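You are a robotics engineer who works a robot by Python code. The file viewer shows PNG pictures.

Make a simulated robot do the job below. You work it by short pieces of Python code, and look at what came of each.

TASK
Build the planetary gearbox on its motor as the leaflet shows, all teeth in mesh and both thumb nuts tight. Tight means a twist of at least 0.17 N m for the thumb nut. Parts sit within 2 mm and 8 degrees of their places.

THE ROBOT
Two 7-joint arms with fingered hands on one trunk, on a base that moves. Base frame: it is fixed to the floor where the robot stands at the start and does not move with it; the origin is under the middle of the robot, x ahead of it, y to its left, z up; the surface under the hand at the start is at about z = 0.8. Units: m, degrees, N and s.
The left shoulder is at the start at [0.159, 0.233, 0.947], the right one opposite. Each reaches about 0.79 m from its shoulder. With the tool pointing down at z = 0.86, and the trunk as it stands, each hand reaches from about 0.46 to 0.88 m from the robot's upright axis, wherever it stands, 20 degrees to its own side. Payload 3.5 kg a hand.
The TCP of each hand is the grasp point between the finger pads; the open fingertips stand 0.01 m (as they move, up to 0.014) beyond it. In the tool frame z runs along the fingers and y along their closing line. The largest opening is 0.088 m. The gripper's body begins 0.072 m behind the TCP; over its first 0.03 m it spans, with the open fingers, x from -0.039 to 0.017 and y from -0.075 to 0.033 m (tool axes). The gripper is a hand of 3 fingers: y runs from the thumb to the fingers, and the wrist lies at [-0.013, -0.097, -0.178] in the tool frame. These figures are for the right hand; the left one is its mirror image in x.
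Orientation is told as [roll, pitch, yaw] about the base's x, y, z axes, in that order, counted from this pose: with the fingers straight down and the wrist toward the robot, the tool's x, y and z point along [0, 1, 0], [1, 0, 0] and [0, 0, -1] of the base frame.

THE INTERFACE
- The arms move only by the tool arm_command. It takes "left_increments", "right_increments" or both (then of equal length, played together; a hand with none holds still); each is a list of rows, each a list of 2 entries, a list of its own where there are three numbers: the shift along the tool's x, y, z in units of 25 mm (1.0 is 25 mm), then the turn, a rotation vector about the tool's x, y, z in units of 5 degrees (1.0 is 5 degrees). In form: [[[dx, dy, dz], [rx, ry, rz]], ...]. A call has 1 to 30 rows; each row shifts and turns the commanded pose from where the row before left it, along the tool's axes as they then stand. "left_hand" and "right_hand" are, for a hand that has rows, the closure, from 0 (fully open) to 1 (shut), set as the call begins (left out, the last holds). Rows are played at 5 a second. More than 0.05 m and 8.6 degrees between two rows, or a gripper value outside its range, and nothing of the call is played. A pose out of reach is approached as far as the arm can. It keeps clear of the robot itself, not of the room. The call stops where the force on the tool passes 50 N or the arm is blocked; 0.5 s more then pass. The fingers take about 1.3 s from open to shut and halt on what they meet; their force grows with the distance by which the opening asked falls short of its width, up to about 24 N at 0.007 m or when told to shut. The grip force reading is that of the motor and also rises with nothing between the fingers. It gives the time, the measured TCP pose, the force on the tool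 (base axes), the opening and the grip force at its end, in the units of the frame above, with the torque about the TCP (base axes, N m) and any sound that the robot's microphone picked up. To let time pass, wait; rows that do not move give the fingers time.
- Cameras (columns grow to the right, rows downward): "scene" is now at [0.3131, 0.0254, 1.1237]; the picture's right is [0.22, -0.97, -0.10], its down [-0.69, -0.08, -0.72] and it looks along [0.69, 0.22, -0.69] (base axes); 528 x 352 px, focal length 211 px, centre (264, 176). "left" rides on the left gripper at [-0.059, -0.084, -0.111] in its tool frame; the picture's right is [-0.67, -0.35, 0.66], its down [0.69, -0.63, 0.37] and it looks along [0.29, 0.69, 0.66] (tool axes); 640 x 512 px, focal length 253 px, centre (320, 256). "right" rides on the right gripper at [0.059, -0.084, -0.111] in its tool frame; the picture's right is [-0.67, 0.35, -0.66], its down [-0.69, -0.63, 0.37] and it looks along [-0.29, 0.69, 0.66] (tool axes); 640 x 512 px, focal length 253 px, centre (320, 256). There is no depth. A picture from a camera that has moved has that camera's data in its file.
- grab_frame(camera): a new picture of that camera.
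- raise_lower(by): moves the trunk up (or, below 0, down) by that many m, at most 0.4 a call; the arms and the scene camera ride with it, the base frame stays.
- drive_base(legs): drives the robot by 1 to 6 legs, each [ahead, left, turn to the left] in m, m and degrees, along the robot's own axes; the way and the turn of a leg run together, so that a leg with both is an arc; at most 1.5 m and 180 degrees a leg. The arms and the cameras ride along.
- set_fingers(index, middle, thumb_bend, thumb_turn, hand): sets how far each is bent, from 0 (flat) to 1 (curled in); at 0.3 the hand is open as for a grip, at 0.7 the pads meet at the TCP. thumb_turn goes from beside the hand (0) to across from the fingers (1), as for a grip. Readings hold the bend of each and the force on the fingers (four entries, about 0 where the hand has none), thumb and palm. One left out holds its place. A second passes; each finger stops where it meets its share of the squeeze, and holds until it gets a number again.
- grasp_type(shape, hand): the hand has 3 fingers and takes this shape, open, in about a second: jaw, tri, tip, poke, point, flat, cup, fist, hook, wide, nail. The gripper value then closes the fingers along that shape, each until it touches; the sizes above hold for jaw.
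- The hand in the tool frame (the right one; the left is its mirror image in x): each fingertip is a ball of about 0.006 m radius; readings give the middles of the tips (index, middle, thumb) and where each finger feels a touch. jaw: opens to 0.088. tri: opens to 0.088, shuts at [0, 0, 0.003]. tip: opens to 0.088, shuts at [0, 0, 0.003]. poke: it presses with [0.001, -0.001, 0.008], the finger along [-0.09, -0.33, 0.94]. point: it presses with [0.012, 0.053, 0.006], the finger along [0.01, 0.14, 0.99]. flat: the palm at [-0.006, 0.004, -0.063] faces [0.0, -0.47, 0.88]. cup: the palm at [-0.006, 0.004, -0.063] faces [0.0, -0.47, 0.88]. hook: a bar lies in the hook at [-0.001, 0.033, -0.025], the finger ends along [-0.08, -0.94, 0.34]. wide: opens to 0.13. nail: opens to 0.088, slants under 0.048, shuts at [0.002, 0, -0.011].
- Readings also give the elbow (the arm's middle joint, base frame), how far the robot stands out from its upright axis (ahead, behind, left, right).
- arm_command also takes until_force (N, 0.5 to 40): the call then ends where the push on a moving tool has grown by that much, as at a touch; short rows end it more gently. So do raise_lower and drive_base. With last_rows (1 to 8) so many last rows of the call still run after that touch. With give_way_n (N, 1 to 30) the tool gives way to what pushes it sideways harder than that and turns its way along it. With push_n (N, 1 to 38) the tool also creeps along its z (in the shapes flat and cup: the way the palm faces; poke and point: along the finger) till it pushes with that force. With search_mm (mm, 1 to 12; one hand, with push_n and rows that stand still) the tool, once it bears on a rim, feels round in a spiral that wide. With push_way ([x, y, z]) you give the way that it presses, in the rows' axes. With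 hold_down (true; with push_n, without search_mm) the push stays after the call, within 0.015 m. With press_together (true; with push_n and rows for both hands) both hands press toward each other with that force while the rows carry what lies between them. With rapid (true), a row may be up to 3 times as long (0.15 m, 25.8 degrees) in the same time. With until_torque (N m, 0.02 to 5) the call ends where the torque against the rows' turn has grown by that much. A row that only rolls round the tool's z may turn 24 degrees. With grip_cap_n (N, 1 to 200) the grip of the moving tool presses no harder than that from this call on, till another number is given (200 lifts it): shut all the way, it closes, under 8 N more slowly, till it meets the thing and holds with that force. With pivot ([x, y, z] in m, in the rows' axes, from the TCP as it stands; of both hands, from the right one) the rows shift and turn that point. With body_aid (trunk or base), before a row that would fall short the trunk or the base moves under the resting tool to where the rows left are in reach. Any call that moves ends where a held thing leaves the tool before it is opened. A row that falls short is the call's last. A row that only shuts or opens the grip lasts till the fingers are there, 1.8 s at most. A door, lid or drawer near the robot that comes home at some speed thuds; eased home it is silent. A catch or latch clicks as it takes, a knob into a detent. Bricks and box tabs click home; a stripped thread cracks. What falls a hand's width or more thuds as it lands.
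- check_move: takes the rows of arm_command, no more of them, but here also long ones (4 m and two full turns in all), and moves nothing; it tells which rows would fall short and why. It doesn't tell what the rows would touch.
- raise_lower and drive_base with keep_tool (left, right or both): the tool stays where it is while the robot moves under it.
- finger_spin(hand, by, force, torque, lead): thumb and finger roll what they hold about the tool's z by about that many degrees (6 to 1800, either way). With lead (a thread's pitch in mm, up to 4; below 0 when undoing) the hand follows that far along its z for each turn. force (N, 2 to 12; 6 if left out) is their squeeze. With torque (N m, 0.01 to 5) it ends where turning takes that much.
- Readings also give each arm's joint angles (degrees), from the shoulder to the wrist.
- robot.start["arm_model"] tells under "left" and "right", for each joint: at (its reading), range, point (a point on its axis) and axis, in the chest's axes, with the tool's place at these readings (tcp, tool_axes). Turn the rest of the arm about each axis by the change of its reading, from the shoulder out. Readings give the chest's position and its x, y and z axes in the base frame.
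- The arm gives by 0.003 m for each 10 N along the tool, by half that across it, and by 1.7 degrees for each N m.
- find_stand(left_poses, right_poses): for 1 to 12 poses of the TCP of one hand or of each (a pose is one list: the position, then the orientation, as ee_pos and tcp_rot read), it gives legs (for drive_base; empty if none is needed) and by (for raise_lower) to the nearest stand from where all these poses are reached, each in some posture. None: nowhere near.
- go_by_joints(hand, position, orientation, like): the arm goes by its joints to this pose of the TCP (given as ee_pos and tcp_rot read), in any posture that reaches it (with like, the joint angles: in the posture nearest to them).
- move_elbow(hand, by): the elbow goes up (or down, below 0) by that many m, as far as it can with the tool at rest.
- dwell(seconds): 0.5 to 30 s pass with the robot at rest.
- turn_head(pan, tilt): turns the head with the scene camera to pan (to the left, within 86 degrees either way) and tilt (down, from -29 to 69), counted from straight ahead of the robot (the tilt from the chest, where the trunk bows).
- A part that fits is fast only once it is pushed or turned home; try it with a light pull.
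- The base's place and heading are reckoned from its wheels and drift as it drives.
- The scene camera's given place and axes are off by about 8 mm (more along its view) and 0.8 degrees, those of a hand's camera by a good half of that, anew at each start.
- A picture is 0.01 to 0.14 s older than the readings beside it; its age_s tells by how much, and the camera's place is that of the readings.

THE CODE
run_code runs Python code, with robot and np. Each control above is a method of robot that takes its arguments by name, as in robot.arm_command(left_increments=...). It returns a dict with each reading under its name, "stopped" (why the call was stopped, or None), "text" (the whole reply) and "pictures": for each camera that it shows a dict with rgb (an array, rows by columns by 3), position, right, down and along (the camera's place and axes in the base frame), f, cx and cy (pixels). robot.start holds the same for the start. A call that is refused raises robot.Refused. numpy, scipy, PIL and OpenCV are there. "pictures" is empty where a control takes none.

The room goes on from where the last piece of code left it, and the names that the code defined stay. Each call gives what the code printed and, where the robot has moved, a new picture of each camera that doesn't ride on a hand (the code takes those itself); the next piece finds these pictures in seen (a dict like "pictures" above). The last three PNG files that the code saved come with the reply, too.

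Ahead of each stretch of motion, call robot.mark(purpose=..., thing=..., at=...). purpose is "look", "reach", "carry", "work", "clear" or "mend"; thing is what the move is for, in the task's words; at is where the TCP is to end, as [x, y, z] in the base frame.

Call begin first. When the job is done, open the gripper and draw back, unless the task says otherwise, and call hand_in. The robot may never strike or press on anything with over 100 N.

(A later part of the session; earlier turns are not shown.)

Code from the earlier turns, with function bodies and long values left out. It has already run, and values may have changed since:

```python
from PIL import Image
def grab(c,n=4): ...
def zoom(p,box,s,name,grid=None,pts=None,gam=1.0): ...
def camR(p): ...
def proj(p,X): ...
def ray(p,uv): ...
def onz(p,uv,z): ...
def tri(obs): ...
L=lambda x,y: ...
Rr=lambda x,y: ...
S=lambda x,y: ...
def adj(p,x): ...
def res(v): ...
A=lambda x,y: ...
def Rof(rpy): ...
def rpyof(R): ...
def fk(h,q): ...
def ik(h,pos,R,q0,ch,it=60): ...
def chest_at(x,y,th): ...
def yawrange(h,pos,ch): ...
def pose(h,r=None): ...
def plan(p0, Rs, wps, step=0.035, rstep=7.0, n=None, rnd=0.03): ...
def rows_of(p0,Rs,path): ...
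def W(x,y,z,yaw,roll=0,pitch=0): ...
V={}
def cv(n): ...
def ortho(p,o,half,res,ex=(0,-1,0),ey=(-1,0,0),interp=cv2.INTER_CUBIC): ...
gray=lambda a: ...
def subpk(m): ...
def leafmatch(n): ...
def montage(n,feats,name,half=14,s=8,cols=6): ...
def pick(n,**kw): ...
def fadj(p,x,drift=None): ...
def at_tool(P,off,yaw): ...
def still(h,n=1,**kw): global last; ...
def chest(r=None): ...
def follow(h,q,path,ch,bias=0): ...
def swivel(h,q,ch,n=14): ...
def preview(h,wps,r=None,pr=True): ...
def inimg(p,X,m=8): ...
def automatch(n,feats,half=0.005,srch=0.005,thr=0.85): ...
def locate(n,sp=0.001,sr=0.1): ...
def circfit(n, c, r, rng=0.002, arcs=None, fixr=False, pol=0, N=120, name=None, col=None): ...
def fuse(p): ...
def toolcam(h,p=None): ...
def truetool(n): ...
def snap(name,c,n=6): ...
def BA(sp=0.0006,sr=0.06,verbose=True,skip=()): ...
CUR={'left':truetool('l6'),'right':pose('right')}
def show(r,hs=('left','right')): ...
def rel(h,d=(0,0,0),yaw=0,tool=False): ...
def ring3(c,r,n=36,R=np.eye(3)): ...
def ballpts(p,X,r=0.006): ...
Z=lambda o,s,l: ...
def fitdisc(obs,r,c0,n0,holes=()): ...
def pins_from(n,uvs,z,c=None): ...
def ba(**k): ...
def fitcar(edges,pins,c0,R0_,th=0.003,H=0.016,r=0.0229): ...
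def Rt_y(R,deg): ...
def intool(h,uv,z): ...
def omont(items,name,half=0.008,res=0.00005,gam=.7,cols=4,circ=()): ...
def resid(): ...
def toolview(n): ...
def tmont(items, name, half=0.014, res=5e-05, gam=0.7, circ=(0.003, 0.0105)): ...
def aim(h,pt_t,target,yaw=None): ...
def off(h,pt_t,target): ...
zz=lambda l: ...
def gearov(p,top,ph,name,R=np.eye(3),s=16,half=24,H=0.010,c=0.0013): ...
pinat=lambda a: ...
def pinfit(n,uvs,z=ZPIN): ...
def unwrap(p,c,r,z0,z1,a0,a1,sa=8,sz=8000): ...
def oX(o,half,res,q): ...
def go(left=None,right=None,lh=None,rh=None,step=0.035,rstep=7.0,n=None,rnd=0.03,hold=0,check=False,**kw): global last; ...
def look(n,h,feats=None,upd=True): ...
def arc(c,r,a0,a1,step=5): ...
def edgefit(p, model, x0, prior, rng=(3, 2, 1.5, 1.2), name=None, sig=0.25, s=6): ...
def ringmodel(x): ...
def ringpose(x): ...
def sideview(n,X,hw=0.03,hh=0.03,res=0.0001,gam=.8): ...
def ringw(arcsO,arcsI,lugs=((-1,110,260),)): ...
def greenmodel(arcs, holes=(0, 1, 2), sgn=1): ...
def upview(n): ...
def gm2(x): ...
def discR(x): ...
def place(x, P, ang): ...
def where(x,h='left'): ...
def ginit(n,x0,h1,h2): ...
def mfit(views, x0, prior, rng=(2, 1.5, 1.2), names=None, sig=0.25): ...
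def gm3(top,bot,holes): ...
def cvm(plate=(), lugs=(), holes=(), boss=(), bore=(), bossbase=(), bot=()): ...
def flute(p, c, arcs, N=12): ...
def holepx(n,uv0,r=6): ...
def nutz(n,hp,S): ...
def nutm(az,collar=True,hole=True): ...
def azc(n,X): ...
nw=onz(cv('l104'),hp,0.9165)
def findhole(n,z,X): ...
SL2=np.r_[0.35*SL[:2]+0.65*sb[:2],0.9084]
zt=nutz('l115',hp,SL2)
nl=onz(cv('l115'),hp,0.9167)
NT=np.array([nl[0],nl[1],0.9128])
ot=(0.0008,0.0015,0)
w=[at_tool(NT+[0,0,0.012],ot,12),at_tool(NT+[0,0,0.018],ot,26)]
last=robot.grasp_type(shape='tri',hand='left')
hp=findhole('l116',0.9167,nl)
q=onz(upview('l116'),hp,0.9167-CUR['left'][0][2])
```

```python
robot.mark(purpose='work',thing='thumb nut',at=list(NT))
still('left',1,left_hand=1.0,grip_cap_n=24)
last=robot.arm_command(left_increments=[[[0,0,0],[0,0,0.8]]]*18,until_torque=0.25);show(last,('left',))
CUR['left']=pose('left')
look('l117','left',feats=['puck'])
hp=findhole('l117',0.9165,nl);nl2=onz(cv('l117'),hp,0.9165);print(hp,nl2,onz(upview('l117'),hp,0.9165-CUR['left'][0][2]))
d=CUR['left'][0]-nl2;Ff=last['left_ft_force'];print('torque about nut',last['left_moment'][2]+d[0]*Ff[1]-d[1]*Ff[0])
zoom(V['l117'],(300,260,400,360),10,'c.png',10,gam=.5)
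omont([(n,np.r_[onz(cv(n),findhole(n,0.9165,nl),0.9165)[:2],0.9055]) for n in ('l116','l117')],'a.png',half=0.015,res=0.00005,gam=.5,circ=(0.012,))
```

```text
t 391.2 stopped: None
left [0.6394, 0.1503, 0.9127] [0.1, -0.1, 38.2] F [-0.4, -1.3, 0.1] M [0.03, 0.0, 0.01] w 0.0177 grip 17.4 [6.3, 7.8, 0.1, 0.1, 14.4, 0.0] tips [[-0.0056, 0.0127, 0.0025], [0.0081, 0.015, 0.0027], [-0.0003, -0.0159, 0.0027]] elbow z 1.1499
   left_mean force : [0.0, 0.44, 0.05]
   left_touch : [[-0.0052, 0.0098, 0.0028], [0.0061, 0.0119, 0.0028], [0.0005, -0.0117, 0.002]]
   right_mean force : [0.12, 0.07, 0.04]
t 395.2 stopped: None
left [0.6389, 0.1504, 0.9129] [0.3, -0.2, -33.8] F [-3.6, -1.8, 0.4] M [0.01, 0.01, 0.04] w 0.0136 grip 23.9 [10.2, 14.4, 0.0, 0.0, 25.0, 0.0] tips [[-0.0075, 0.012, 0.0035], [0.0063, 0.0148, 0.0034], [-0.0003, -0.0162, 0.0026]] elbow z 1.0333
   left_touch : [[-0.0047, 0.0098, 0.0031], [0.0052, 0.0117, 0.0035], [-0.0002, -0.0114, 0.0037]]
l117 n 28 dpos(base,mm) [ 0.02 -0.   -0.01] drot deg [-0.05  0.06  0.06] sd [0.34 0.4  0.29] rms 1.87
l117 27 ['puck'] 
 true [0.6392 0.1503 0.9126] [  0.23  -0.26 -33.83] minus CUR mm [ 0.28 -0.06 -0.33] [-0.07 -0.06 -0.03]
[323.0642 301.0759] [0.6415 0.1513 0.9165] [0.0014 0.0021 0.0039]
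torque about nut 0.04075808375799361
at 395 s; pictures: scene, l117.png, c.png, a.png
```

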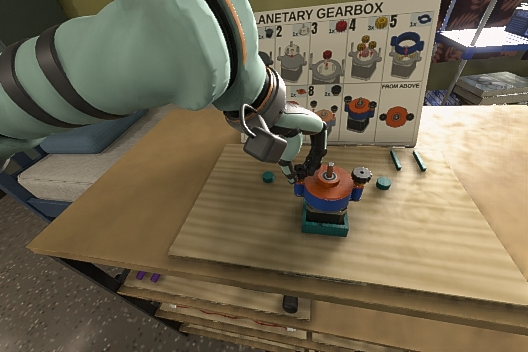

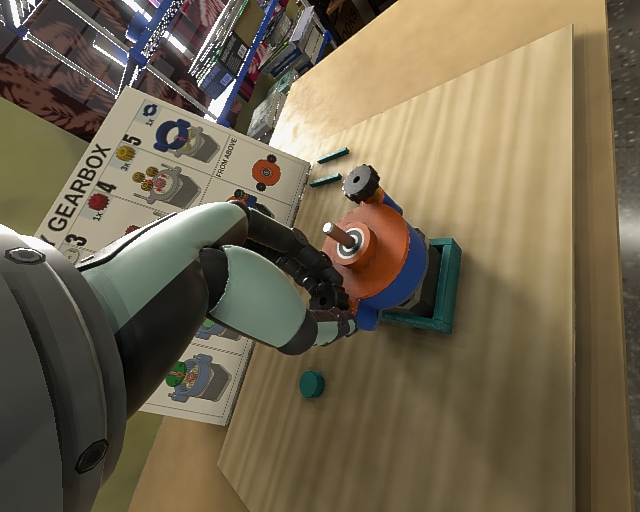

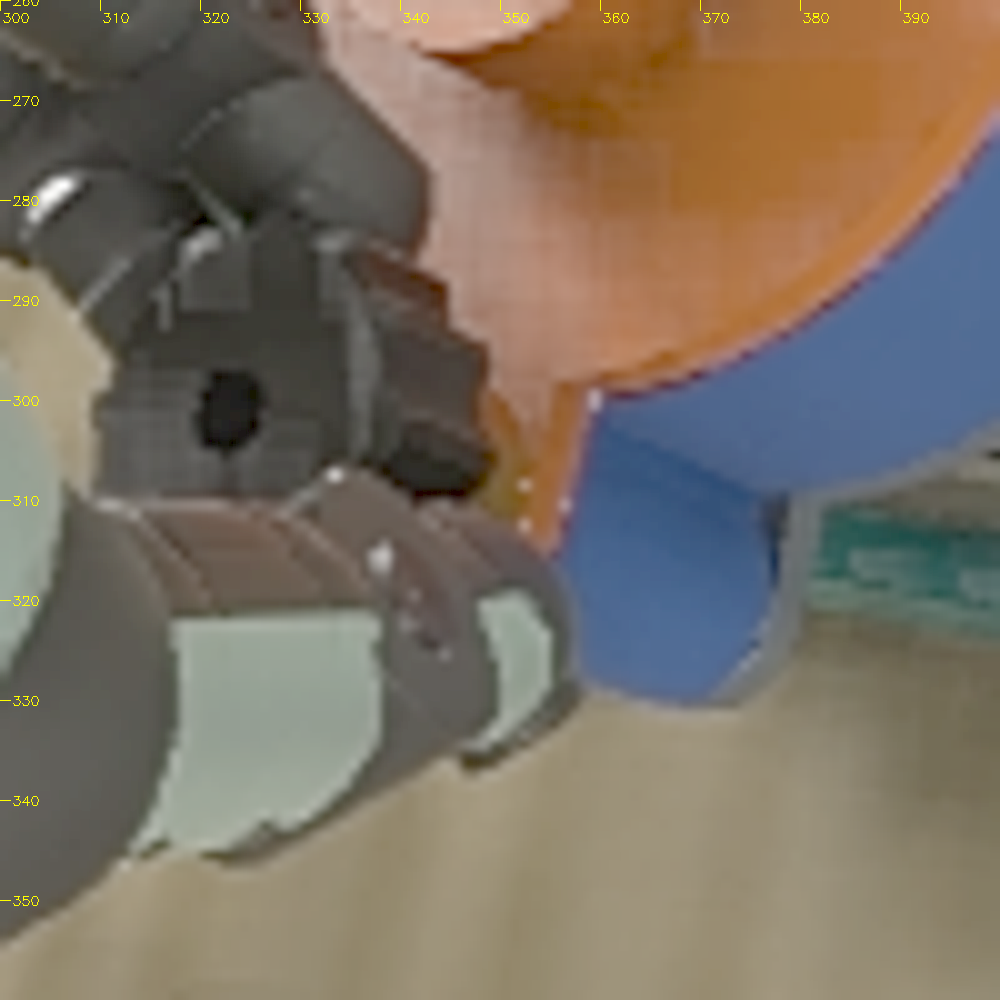

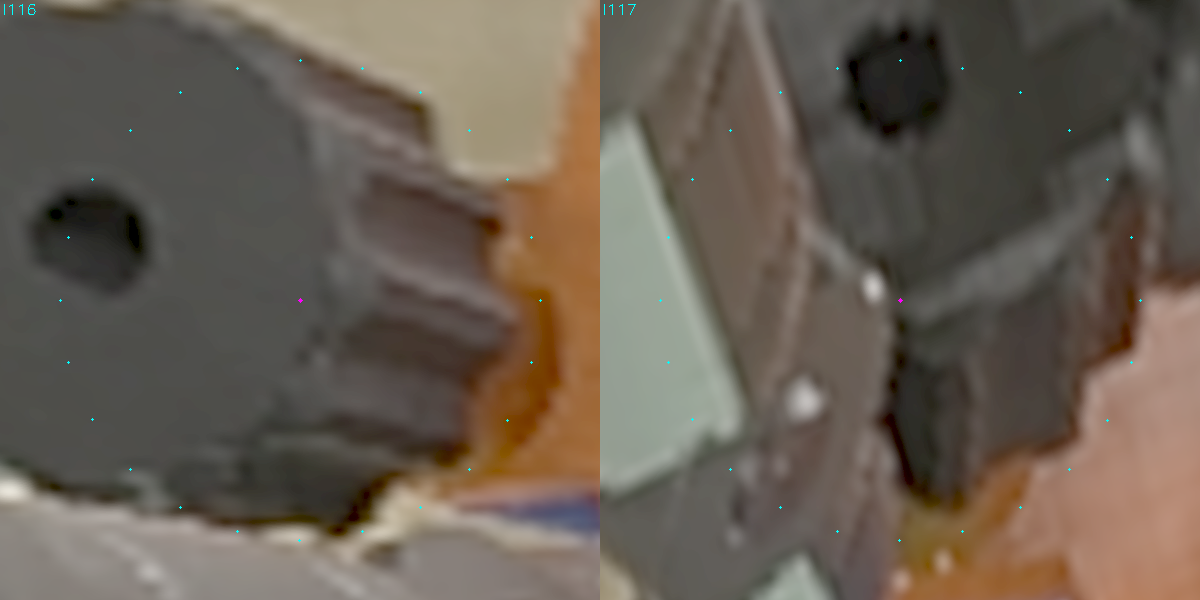

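```python
k_=[118]
def stroke(n=18):
    global last
    last=robot.arm_command(left_increments=[[[0,0,0],[0,0,0]]],left_hand=0.64)
    last=robot.arm_command(left_increments=[[[0,0,0],[0,0,-1.6]]]*9);show(last,('left',));CUR['left']=pose('left')
    nm='l%d'%k_[0];k_[0]+=1;look(nm,'left',feats=['puck'])
    hp=findhole(nm,0.9165,nl);q=onz(upview(nm),hp,0.9165-CUR['left'][0][2]);print('before grip',q,nutz(nm,hp,nl))
    if abs(q[0]-0.0015)>0.002 or abs(q[1]-0.0008)>0.0018: print('off centre');return nm
    still('left',1,left_hand=1.0,grip_cap_n=24)
    last=robot.arm_command(left_increments=[[[0,0,0],[0,0,0.8]]]*n,until_torque=0.25);show(last,('left',));CUR['left']=pose('left')
    n2='l%d'%k_[0];k_[0]+=1;look(n2,'left',feats=['puck'])
    hp=findhole(n2,0.9165,nl);nl2=onz(cv(n2),hp,0.9165);print(hp,nl2,onz(upview(n2),hp,0.9165-CUR['left'][0][2]))
    d=CUR['left'][0]-nl2;Ff=last['left_ft_force'];print('torque about nut',last['left_moment'][2]+d[0]*Ff[1]-d[1]*Ff[0])
    zoom(V[nm],(300,260,380,340),10,'a.png',10,gam=.5);zoom(V[n2],(300,260,380,340),10,'b.png',10,gam=.5)
    Image.fromarray(np.hstack([np.array(Image.open(f)) for f in ('a.png','b.png')])).save('c.png')
stroke()
```

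```text
t 398.9 stopped: None
left [0.6411, 0.1509, 0.9143] [-0.3, -0.2, 38.2] F [-0.1, 0.3, 0.9] M [-0.02, -0.01, -0.02] w 0.032 grip 0.0 [0.1, 0.0, 0.0, 0.0, 0.0, 0.0] tips [[-0.0077, 0.0222, 0.0039], [0.0068, 0.0203, 0.0033], [-0.0003, -0.0226, 0.0023]] elbow z 1.1463
l118 n 29 dpos(base,mm) [-0.06 -0.81  0.19] drot deg [0.   0.05 0.05] sd [0.35 0.38 0.33] rms 0.76
l118 28 ['puck'] 
 true [0.6405 0.1492 0.9142] [-0.24 -0.01 37.94] minus CUR mm [-0.63 -1.68 -0.08] [ 0.06  0.19 -0.26]
before grip [0.0022 0.0017 0.0023] (np.float64(0.9172), np.float64(0.09))
t 400.0 stopped: None
left [0.6414, 0.1507, 0.9138] [-0.1, -0.1, 37.8] F [-0.2, -1.1, 0.1] M [0.0, -0.02, 0.0] w 0.0186 grip 20.1 [6.4, 5.9, 0.1, 0.0, 12.3, 0.1] tips [[-0.0074, 0.0122, 0.0033], [0.0068, 0.0137, 0.0031], [-0.0002, -0.0166, 0.002]] elbow z 1.1463
   left_mean force : [0.35, -0.17, 0.13]
   left_touch : [[-0.0047, 0.0096, 0.0033], [0.0063, 0.0108, 0.003], [-0.0001, -0.0128, 0.002]]
   right_mean force : [0.02, -0.2, 0.03]
t 404.0 stopped: None
left [0.6399, 0.1518, 0.9123] [0.1, -0.3, -33.9] F [-2.6, -1.8, 0.7] M [-0.03, 0.02, 0.11] w 0.014 grip 24.6 [13.5, 13.5, 0.1, 0.1, 24.4, 0.1] tips [[-0.0097, 0.0119, 0.0029], [0.0068, 0.0137, 0.0031], [-0.0019, -0.0158, 0.002]] elbow z 1.0301
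   left_touch : [[-0.0074, 0.0089, 0.003], [0.0048, 0.0107, 0.0026], [-0.0025, -0.0132, 0.002]]
l119 n 28 dpos(base,mm) [ 0.18 -0.25  0.22] drot deg [-0.06  0.03  0.04] sd [0.32 0.41 0.27] rms 1.15
l119 27 ['puck'] 
 true [0.6398 0.1513 0.9127] [  0.1   -0.37 -33.93] minus CUR mm [-0.09 -0.55  0.36] [ 0.   -0.07 -0.03]
[325.22   299.8833] [0.641  0.1512 0.9165] [0.001  0.0006 0.0038]
torque about nut 0.11236339536996995
at 404 s; pictures: scene, a.png, b.png, c.png
```

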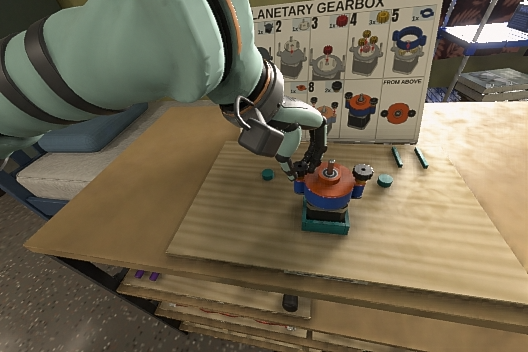

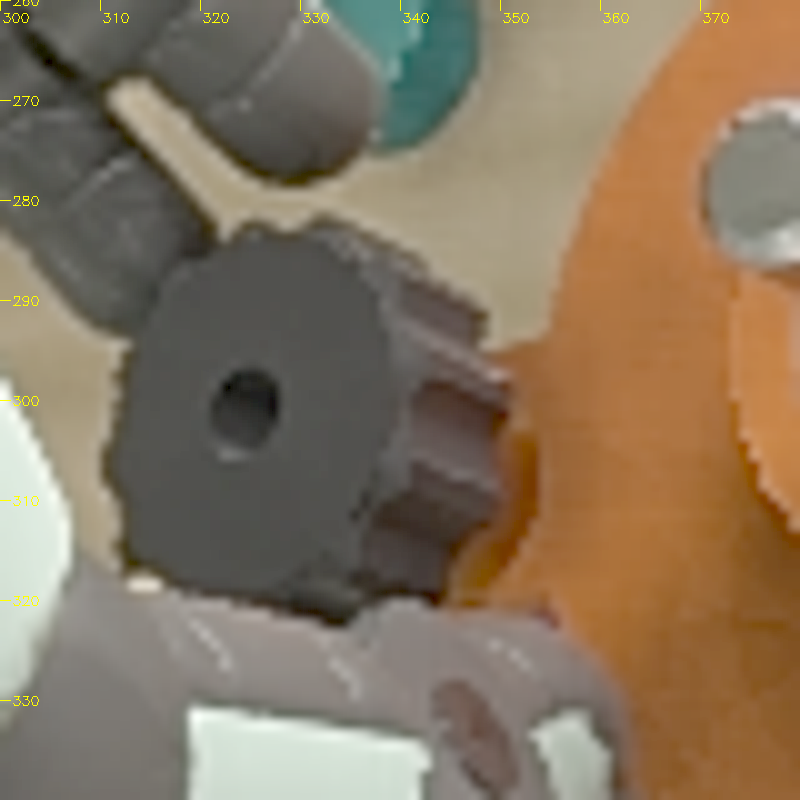

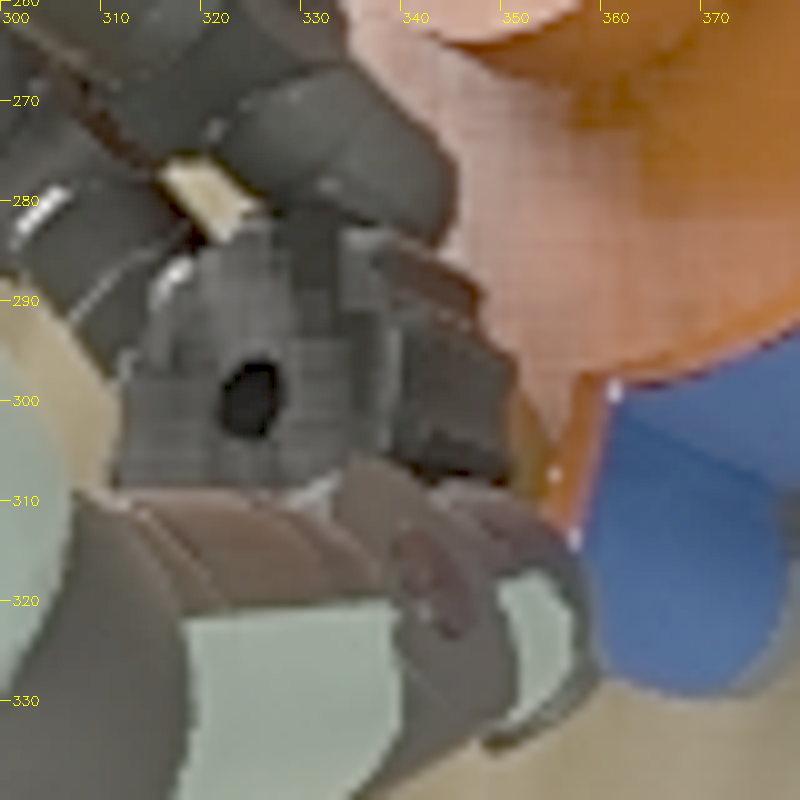

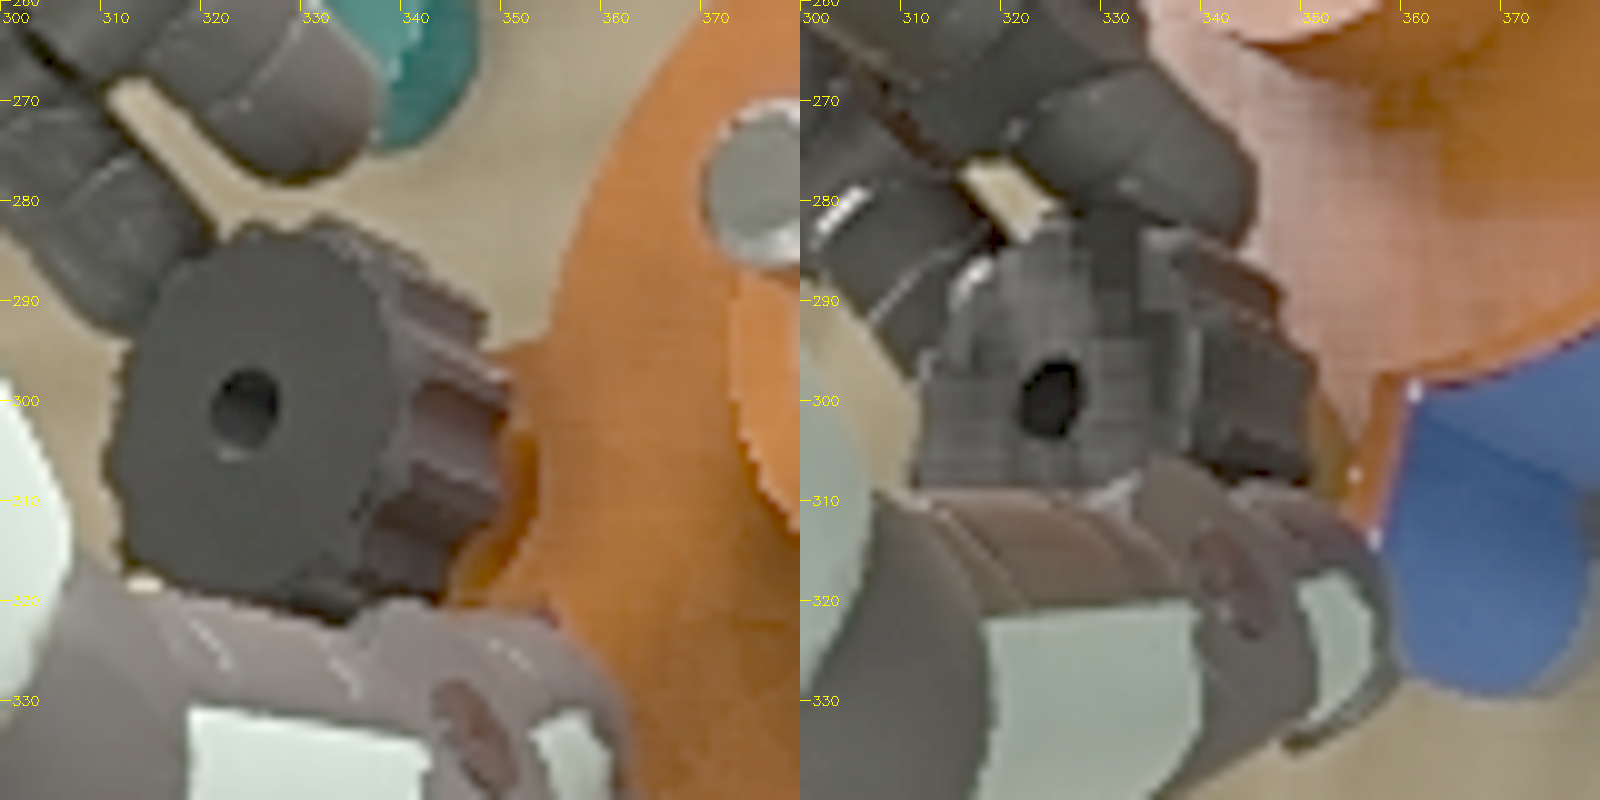

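```python
stroke()
```

```text
t 407.5 stopped: None
left [0.641, 0.1512, 0.9134] [-0.1, -0.1, 38.0] F [-0.3, -0.9, -0.3] M [-0.03, -0.01, 0.0] w 0.0318 grip 0.1 [0.0, 0.0, 0.0, 0.0, 0.0, 0.0] tips [[-0.0088, 0.0212, 0.0027], [0.0068, 0.0214, 0.0028], [0.0, -0.0233, 0.0023]] elbow z 1.1454
l120 n 29 dpos(base,mm) [-0.31 -1.94  0.45] drot deg [-0.02  0.08  0.04] sd [0.39 0.44 0.37] rms 1.04
l120 28 ['puck'] 
 true [0.6408 0.1484 0.9135] [ 0.01 -0.08 37.96] minus CUR mm [-0.18 -2.83  0.05] [ 0.11  0.02 -0.04]
before grip [0.0021 0.0019 0.003 ] (np.float64(0.9165), np.float64(0.26))
t 408.6 stopped: None
left [0.6408, 0.1513, 0.9135] [0.0, 0.0, 37.8] F [0.1, -0.9, 0.8] M [0.03, -0.02, 0.01] w 0.0189 grip 24.1 [7.3, 8.4, 0.1, 0.0, 15.5, 0.1] tips [[-0.0067, 0.013, 0.0037], [0.0068, 0.0146, 0.0029], [-0.0003, -0.0161, 0.0029]] elbow z 1.1454
   left_mean force : [0.48, 0.0, 0.39]
   left_touch : [[-0.0044, 0.0109, 0.003], [0.0056, 0.0123, 0.0034], [0.0, -0.0119, 0.0015]]
   right_mean force : [0.09, 0.08, -0.09]
t 414.6 stopped: stopped in row 18 (left hand): the torque grew by the amount asked; the commanded pose is now the measured one
left [0.6392, 0.1506, 0.9142] [0.1, 0.2, -33.6] F [-3.1, -2.8, 1.3] M [0.06, 0.02, 0.25] w 0.0147 grip 23.7 [7.7, 15.6, 0.1, 0.1, 27.9, 0.0] tips [[-0.007, 0.0115, 0.0034], [0.0085, 0.0133, 0.003], [-0.0018, -0.016, 0.0019]] elbow z 1.0245
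   left_touch : [[-0.0048, 0.0086, 0.003], [0.0062, 0.0108, 0.0025], [0.0007, -0.0129, 0.0018]]
   stopped in row 18 (left hand) : the torque grew by the amount asked; the commanded pose is now the measured one
l121 n 27 dpos(base,mm) [ 0.05  0.   -0.21] drot deg [-0.03  0.01  0.01] sd [0.31 0.37 0.27] rms 0.17
l121 27 [] 
 true [0.6389 0.1492 0.9135] [ -0.08   0.19 -33.57] minus CUR mm [-0.34 -1.43 -0.68] [-0.18 -0.01  0.03]
[323.3838 302.7648] [0.6414 0.151  0.9165] [0.0011 0.0029 0.003 ]
torque about nut 0.25155520616585764
at 415 s; pictures: scene, a.png, b.png, c.png
```

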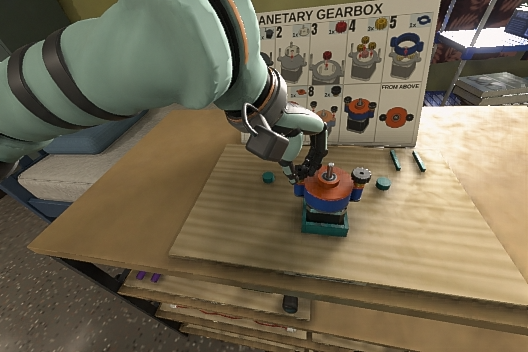

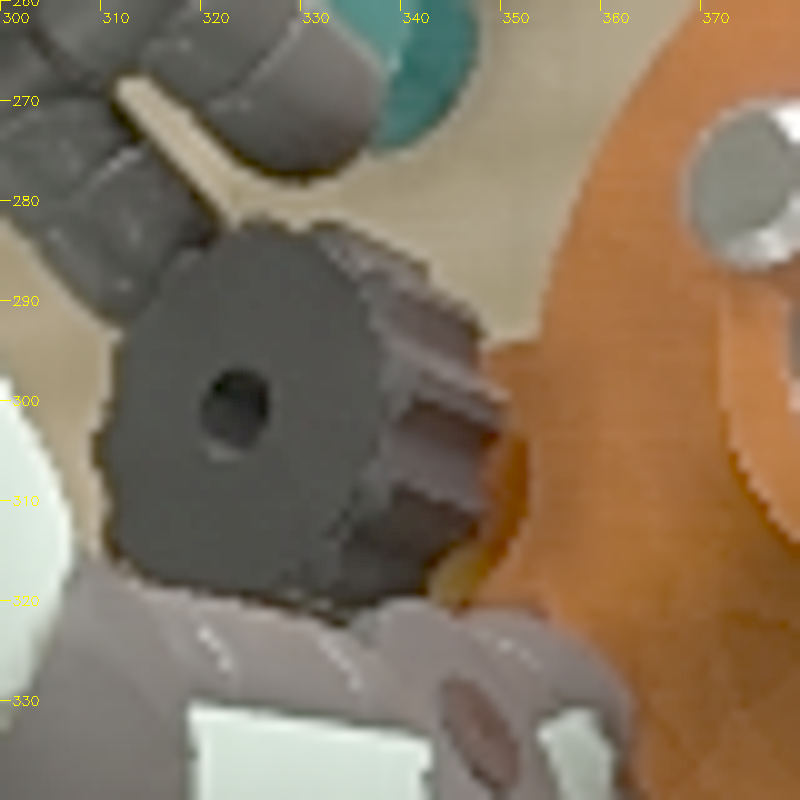

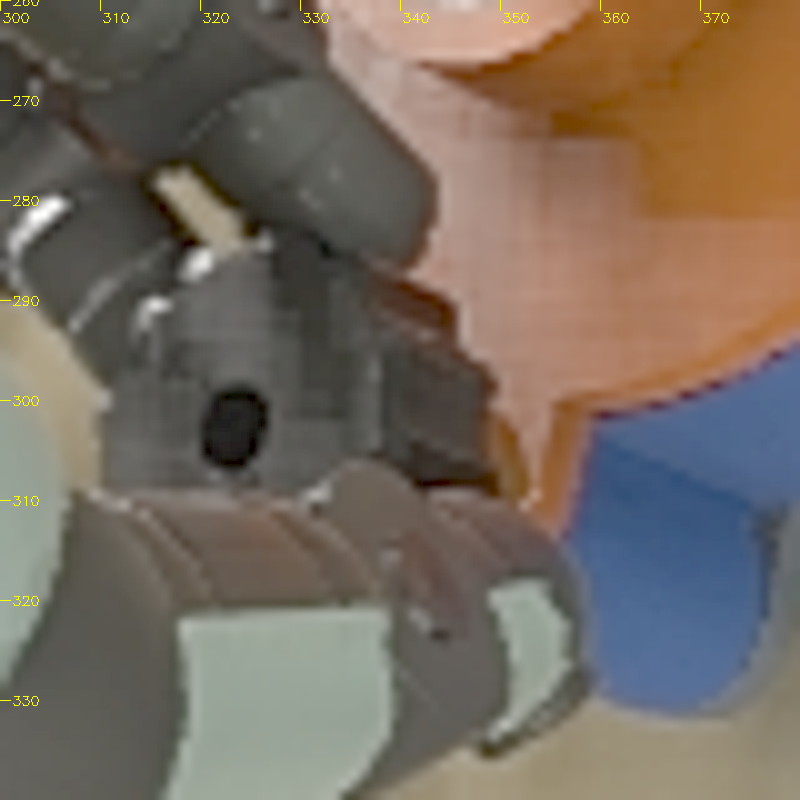

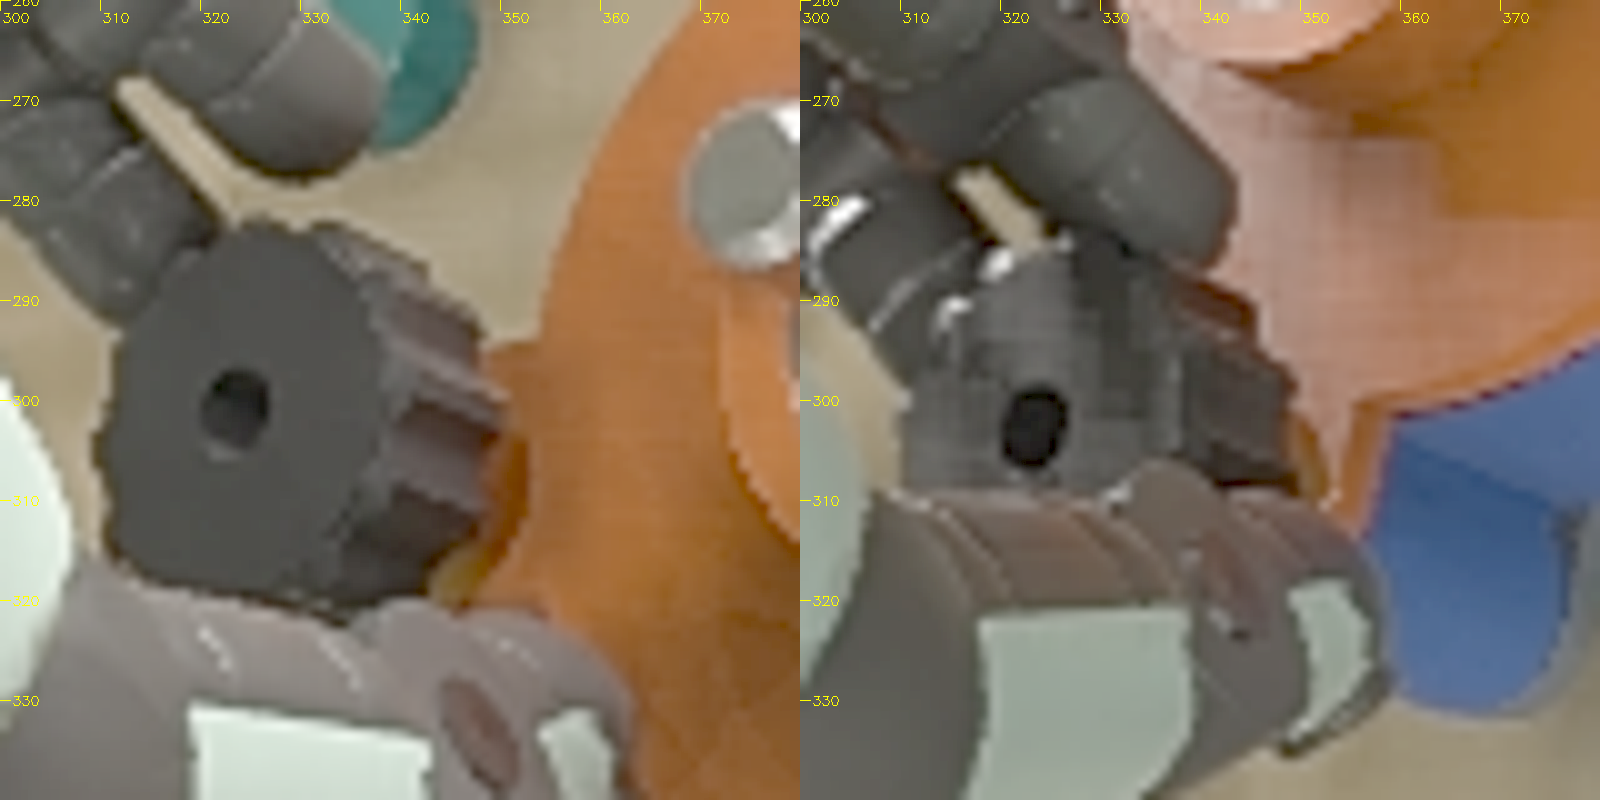

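```python
robot.mark(purpose='clear',thing='thumb nut',at=[0.60,0.25,1.0])
still('left',1,left_hand=0.66)
go(left=[rel('left',(0,0,0.018)),rel('left',(-0.002,0.004,0.045))],step=0.018,rnd=0.005)
look('l122','left',feats=['puck'])
go(left=[W(0.625,0.19,0.985,-30),W(0.60,0.25,1.0,-30)],lh=0.0,hold=1)
look('l123','left',feats=['puck'])
snap('s123','scene');zoom(V['s123'],(280,150,385,240),9,'c.png',10,gam=.6)
zoom(V['l122'],(330,190,480,360),6,'a.png',10,gam=.6)
Image.fromarray(sideview('l123',np.array([0.6468,0.110,0.885]),0.065,res=0.00014,gam=.6)).save('b.png')
```

```text
t 416.4 stopped: None
left [0.6393, 0.1509, 0.9137] [0.1, 0.2, -33.6] F [0.1, 0.1, 0.6] M [-0.03, -0.01, 0.03] w 0.0293 grip 0.0 [0.1, 0.0, 0.0, 0.1, 0.0, 0.1] tips [[-0.0079, 0.0214, 0.0029], [0.0089, 0.0209, 0.004], [0.0005, -0.0218, 0.0025]] elbow z 1.031
   left_mean force : [-0.88, -0.74, 0.54]
   right_mean force : [-0.11, -0.08, -0.04]
t 417.8 stopped: None
left [0.6376, 0.1542, 0.9587] [0.0, 0.2, -33.6] F [-0.2, -0.3, 0.1] M [0.0, -0.01, 0.02] w 0.0294 grip 0.1 [0.0, 0.0, 0.0, 0.1, 0.0, 0.0] tips [[-0.0079, 0.0214, 0.0029], [0.0089, 0.0209, 0.004], [0.0005, -0.0218, 0.0025]] elbow z 1.0544
l122 n 24 dpos(base,mm) [-0.06 -0.05  0.43] drot deg [-0.08 -0.04  0.03] sd [0.39 0.48 0.29] rms 0.18
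l122 24 [] 
 true [0.6378 0.1543 0.9588] [ -0.05   0.19 -33.64] minus CUR mm [0.94 1.1  0.24] [ 0.03 -0.01 -0.07]
t 419.4 stopped: None
left [0.5998, 0.2486, 1.0008] [-0.2, 0.0, -30.1] F [0.8, 0.9, -0.7] M [-0.02, 0.01, -0.01] w 0.0804 grip 0.1 [0.0, 0.0, 0.0, 0.0, 0.0, 0.0] tips [[-0.0083, 0.0502, 0.0025], [0.0066, 0.0496, 0.0027], [0.0002, -0.0495, 0.0011]] elbow z 1.0628
l123 n 33 dpos(base,mm) [ 0.35 -0.4  -0.07] drot deg [-0.1  -0.01 -0.  ] sd [0.41 0.53 0.42] rms 0.16
l123 33 [] 
 true [0.6003 0.2489 1.    ] [ -0.17   0.14 -30.01] minus CUR mm [ 0.27 -1.07 -0.04] [-0.17  0.14 -0.01]
at 420 s; pictures: scene, c.png, a.png, b.png
```

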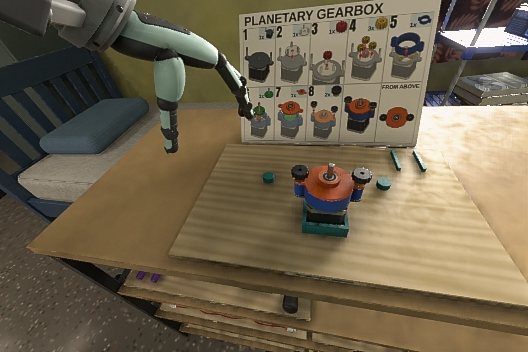

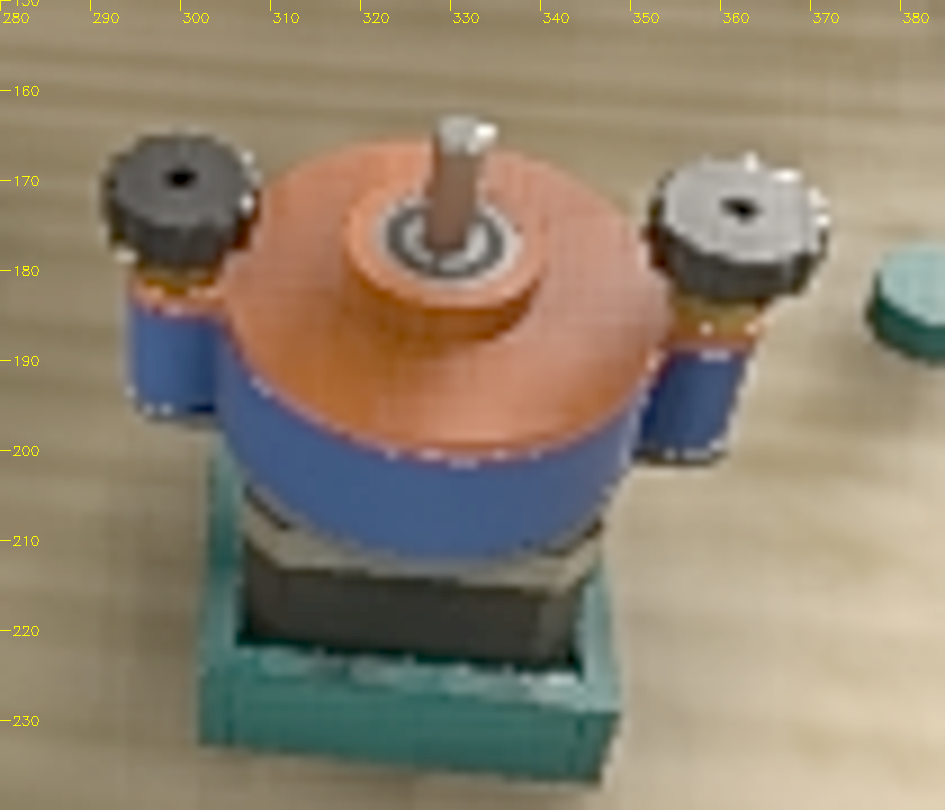

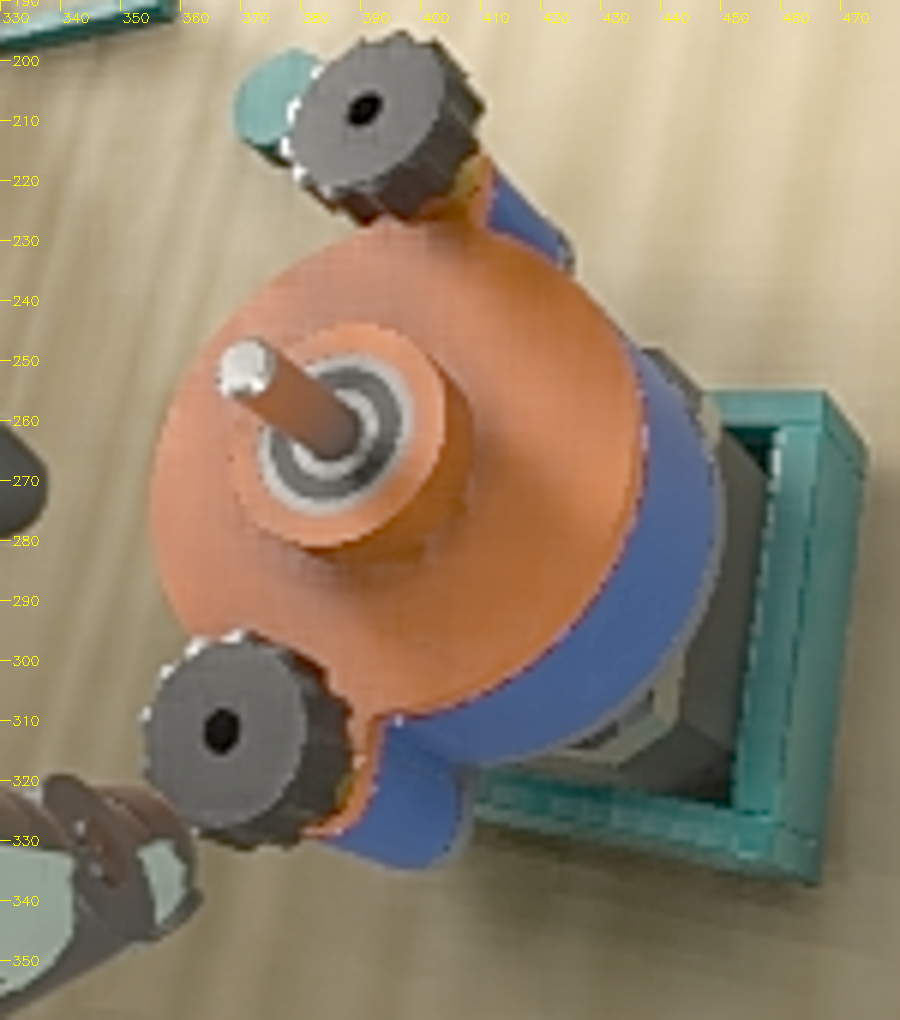

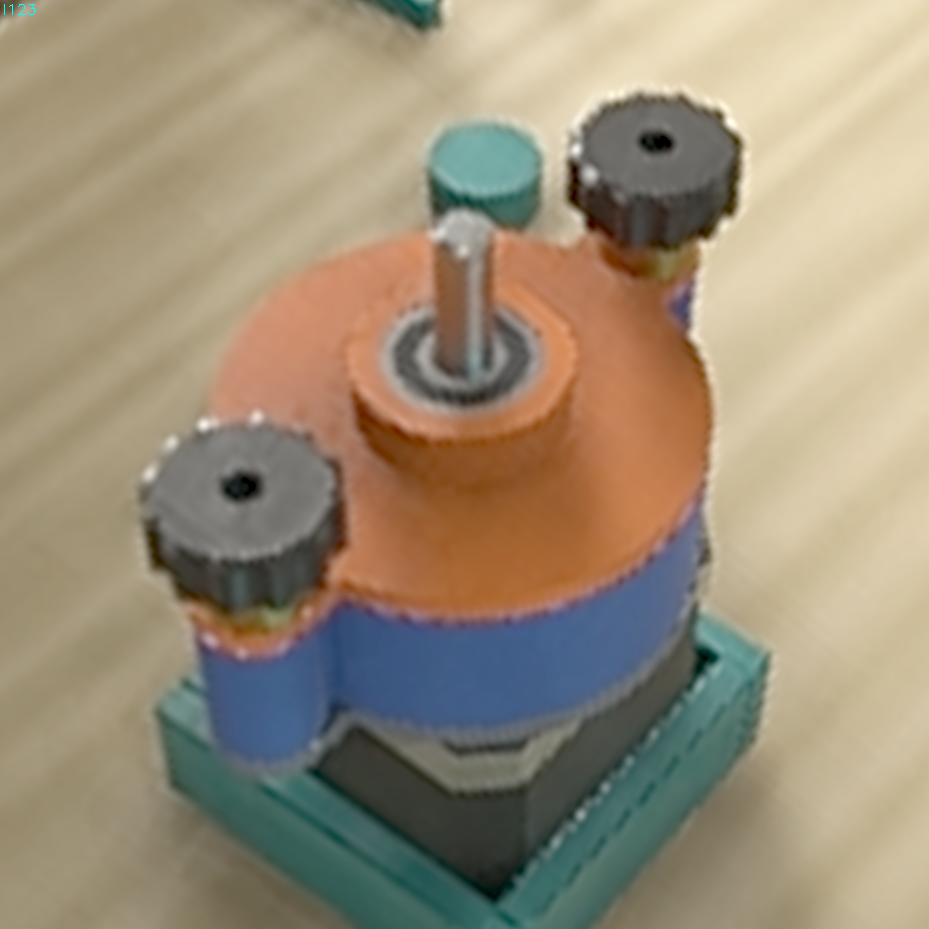

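```python
def tri2(obs):
    A=np.zeros((3,3));b=np.zeros(3)
    for n,uv in obs:
        p=cv(n);d=onz(p,uv,0.85)-p['position'];d/=np.linalg.norm(d);M_=np.eye(3)-np.outer(d,d);A+=M_;b+=M_@p['position']
    return np.linalg.solve(A,b)
for nm,X,vs in (('right nut',nw,('l116','l120','l122','l123','l113')),('left nut',nl,('l121','l122','l123'))):
    print(nm,tri2([(n,findhole(n,0.9165,X)) for n in vs]))
print('shaft top',tri2([('l122',(370.6,251.0)),('l120',(374.5,278.3))]))
print(last['right_width'],last['left_width'])
```

```text
right nut [0.652  0.0698 0.9147]
left nut [0.6405 0.1511 0.9175]
shaft top [0.6463 0.1107 0.9292]
0.0876 0.0804
at 420 s; pictures: none, as the robot has not moved
```

```python
for nm,X,vs in (('right',np.array([0.6523,0.0697,0]),('l107','l113','l116','l120','l121','l122','l123')),('left',np.array([0.641,0.1511,0]),('l120','l121','l122','l123'))):
    for n in vs:
        hp=findhole(n,0.9165,X);print(nm,n,hp.round(1),nutz(n,hp,X),onz(cv(n),hp,0.9165))
omont([(n,np.array([0.6523,0.0697,0.9165])) for n in ('l107','l113','l116','l120','l121','l122','l123')]+[(n,np.array([0.641,0.1511,0.9165])) for n in ('l120','l121','l122','l123')],'a.png',half=0.015,res=0.0001,gam=.5,cols=4,circ=(0.012,))
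```

```text
right l107 [393.3 318.3] (np.float64(0.9161), np.float64(0.14)) [0.6521 0.0698 0.9165]
right l113 [453.6 210.2] (np.float64(0.9156), np.float64(0.07)) [0.6517 0.0698 0.9165]
right l116 [486.  264.4] (np.float64(0.9146), np.float64(0.14)) [0.6515 0.0695 0.9165]
right l120 [487.4 264.4] (np.float64(0.9145), np.float64(0.17)) [0.6516 0.0692 0.9165]
right l121 [357.1 180.9] (np.float64(0.9167), np.float64(0.22)) [0.6524 0.0694 0.9165]
right l122 [390.8 208.3] (np.float64(0.9163), np.float64(0.06)) [0.6521 0.0698 0.9165]
right l123 [420.8 145.8] (np.float64(0.9122), np.float64(0.9)) [0.6483 0.0729 0.9165]
left l120 [323.9 300.4] (np.float64(0.9166), np.float64(0.24)) [0.6413 0.1512 0.9165]
left l121 [323.4 302.8] (np.float64(0.9169), np.float64(0.13)) [0.6414 0.151  0.9165]
left l122 [367. 312.] (np.float64(0.9167), np.float64(0.2)) [0.6412 0.1513 0.9165]
left l123 [398.2 214.7] (np.float64(0.9171), np.float64(0.25)) [0.6413 0.1506 0.9165]
at 420 s; pictures: a.png
```

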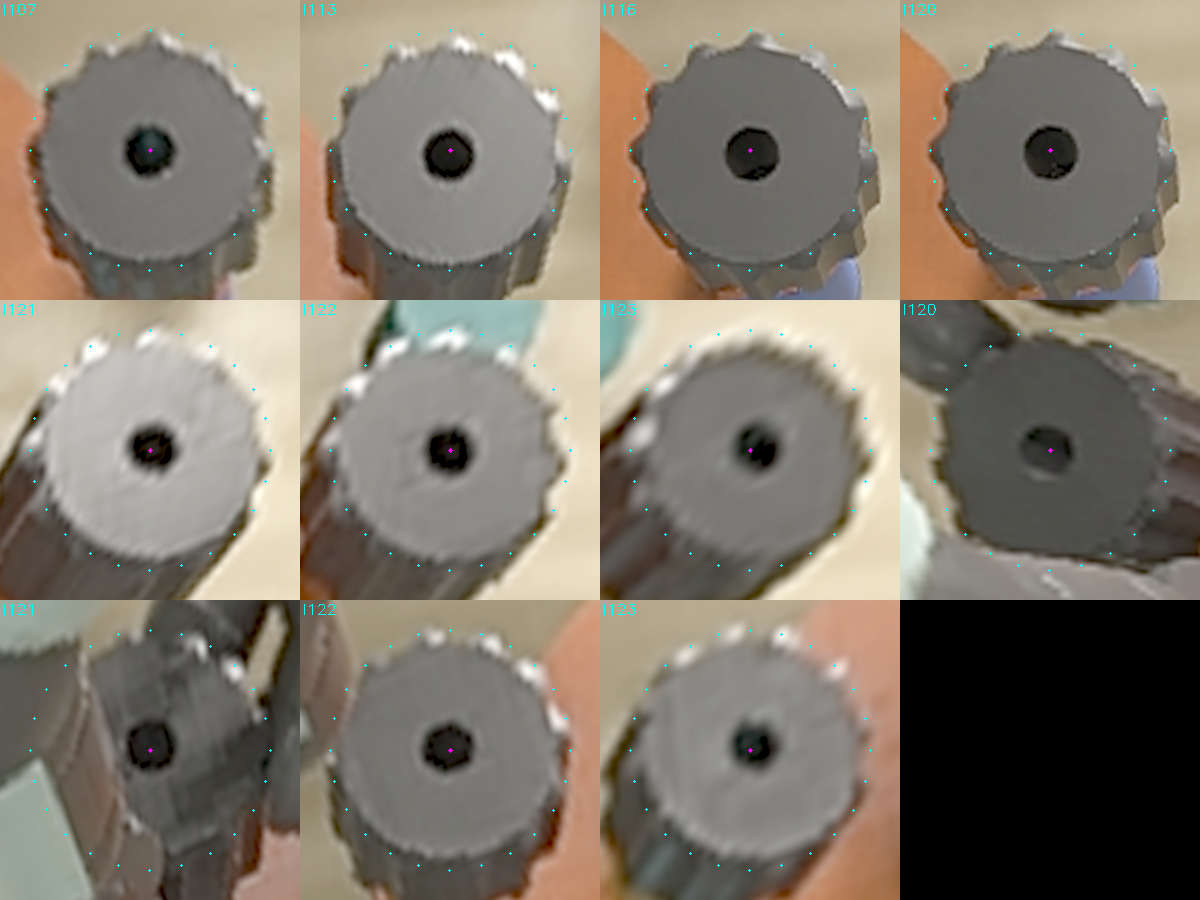

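Request:
hand_in()

```text
Handed in.
```

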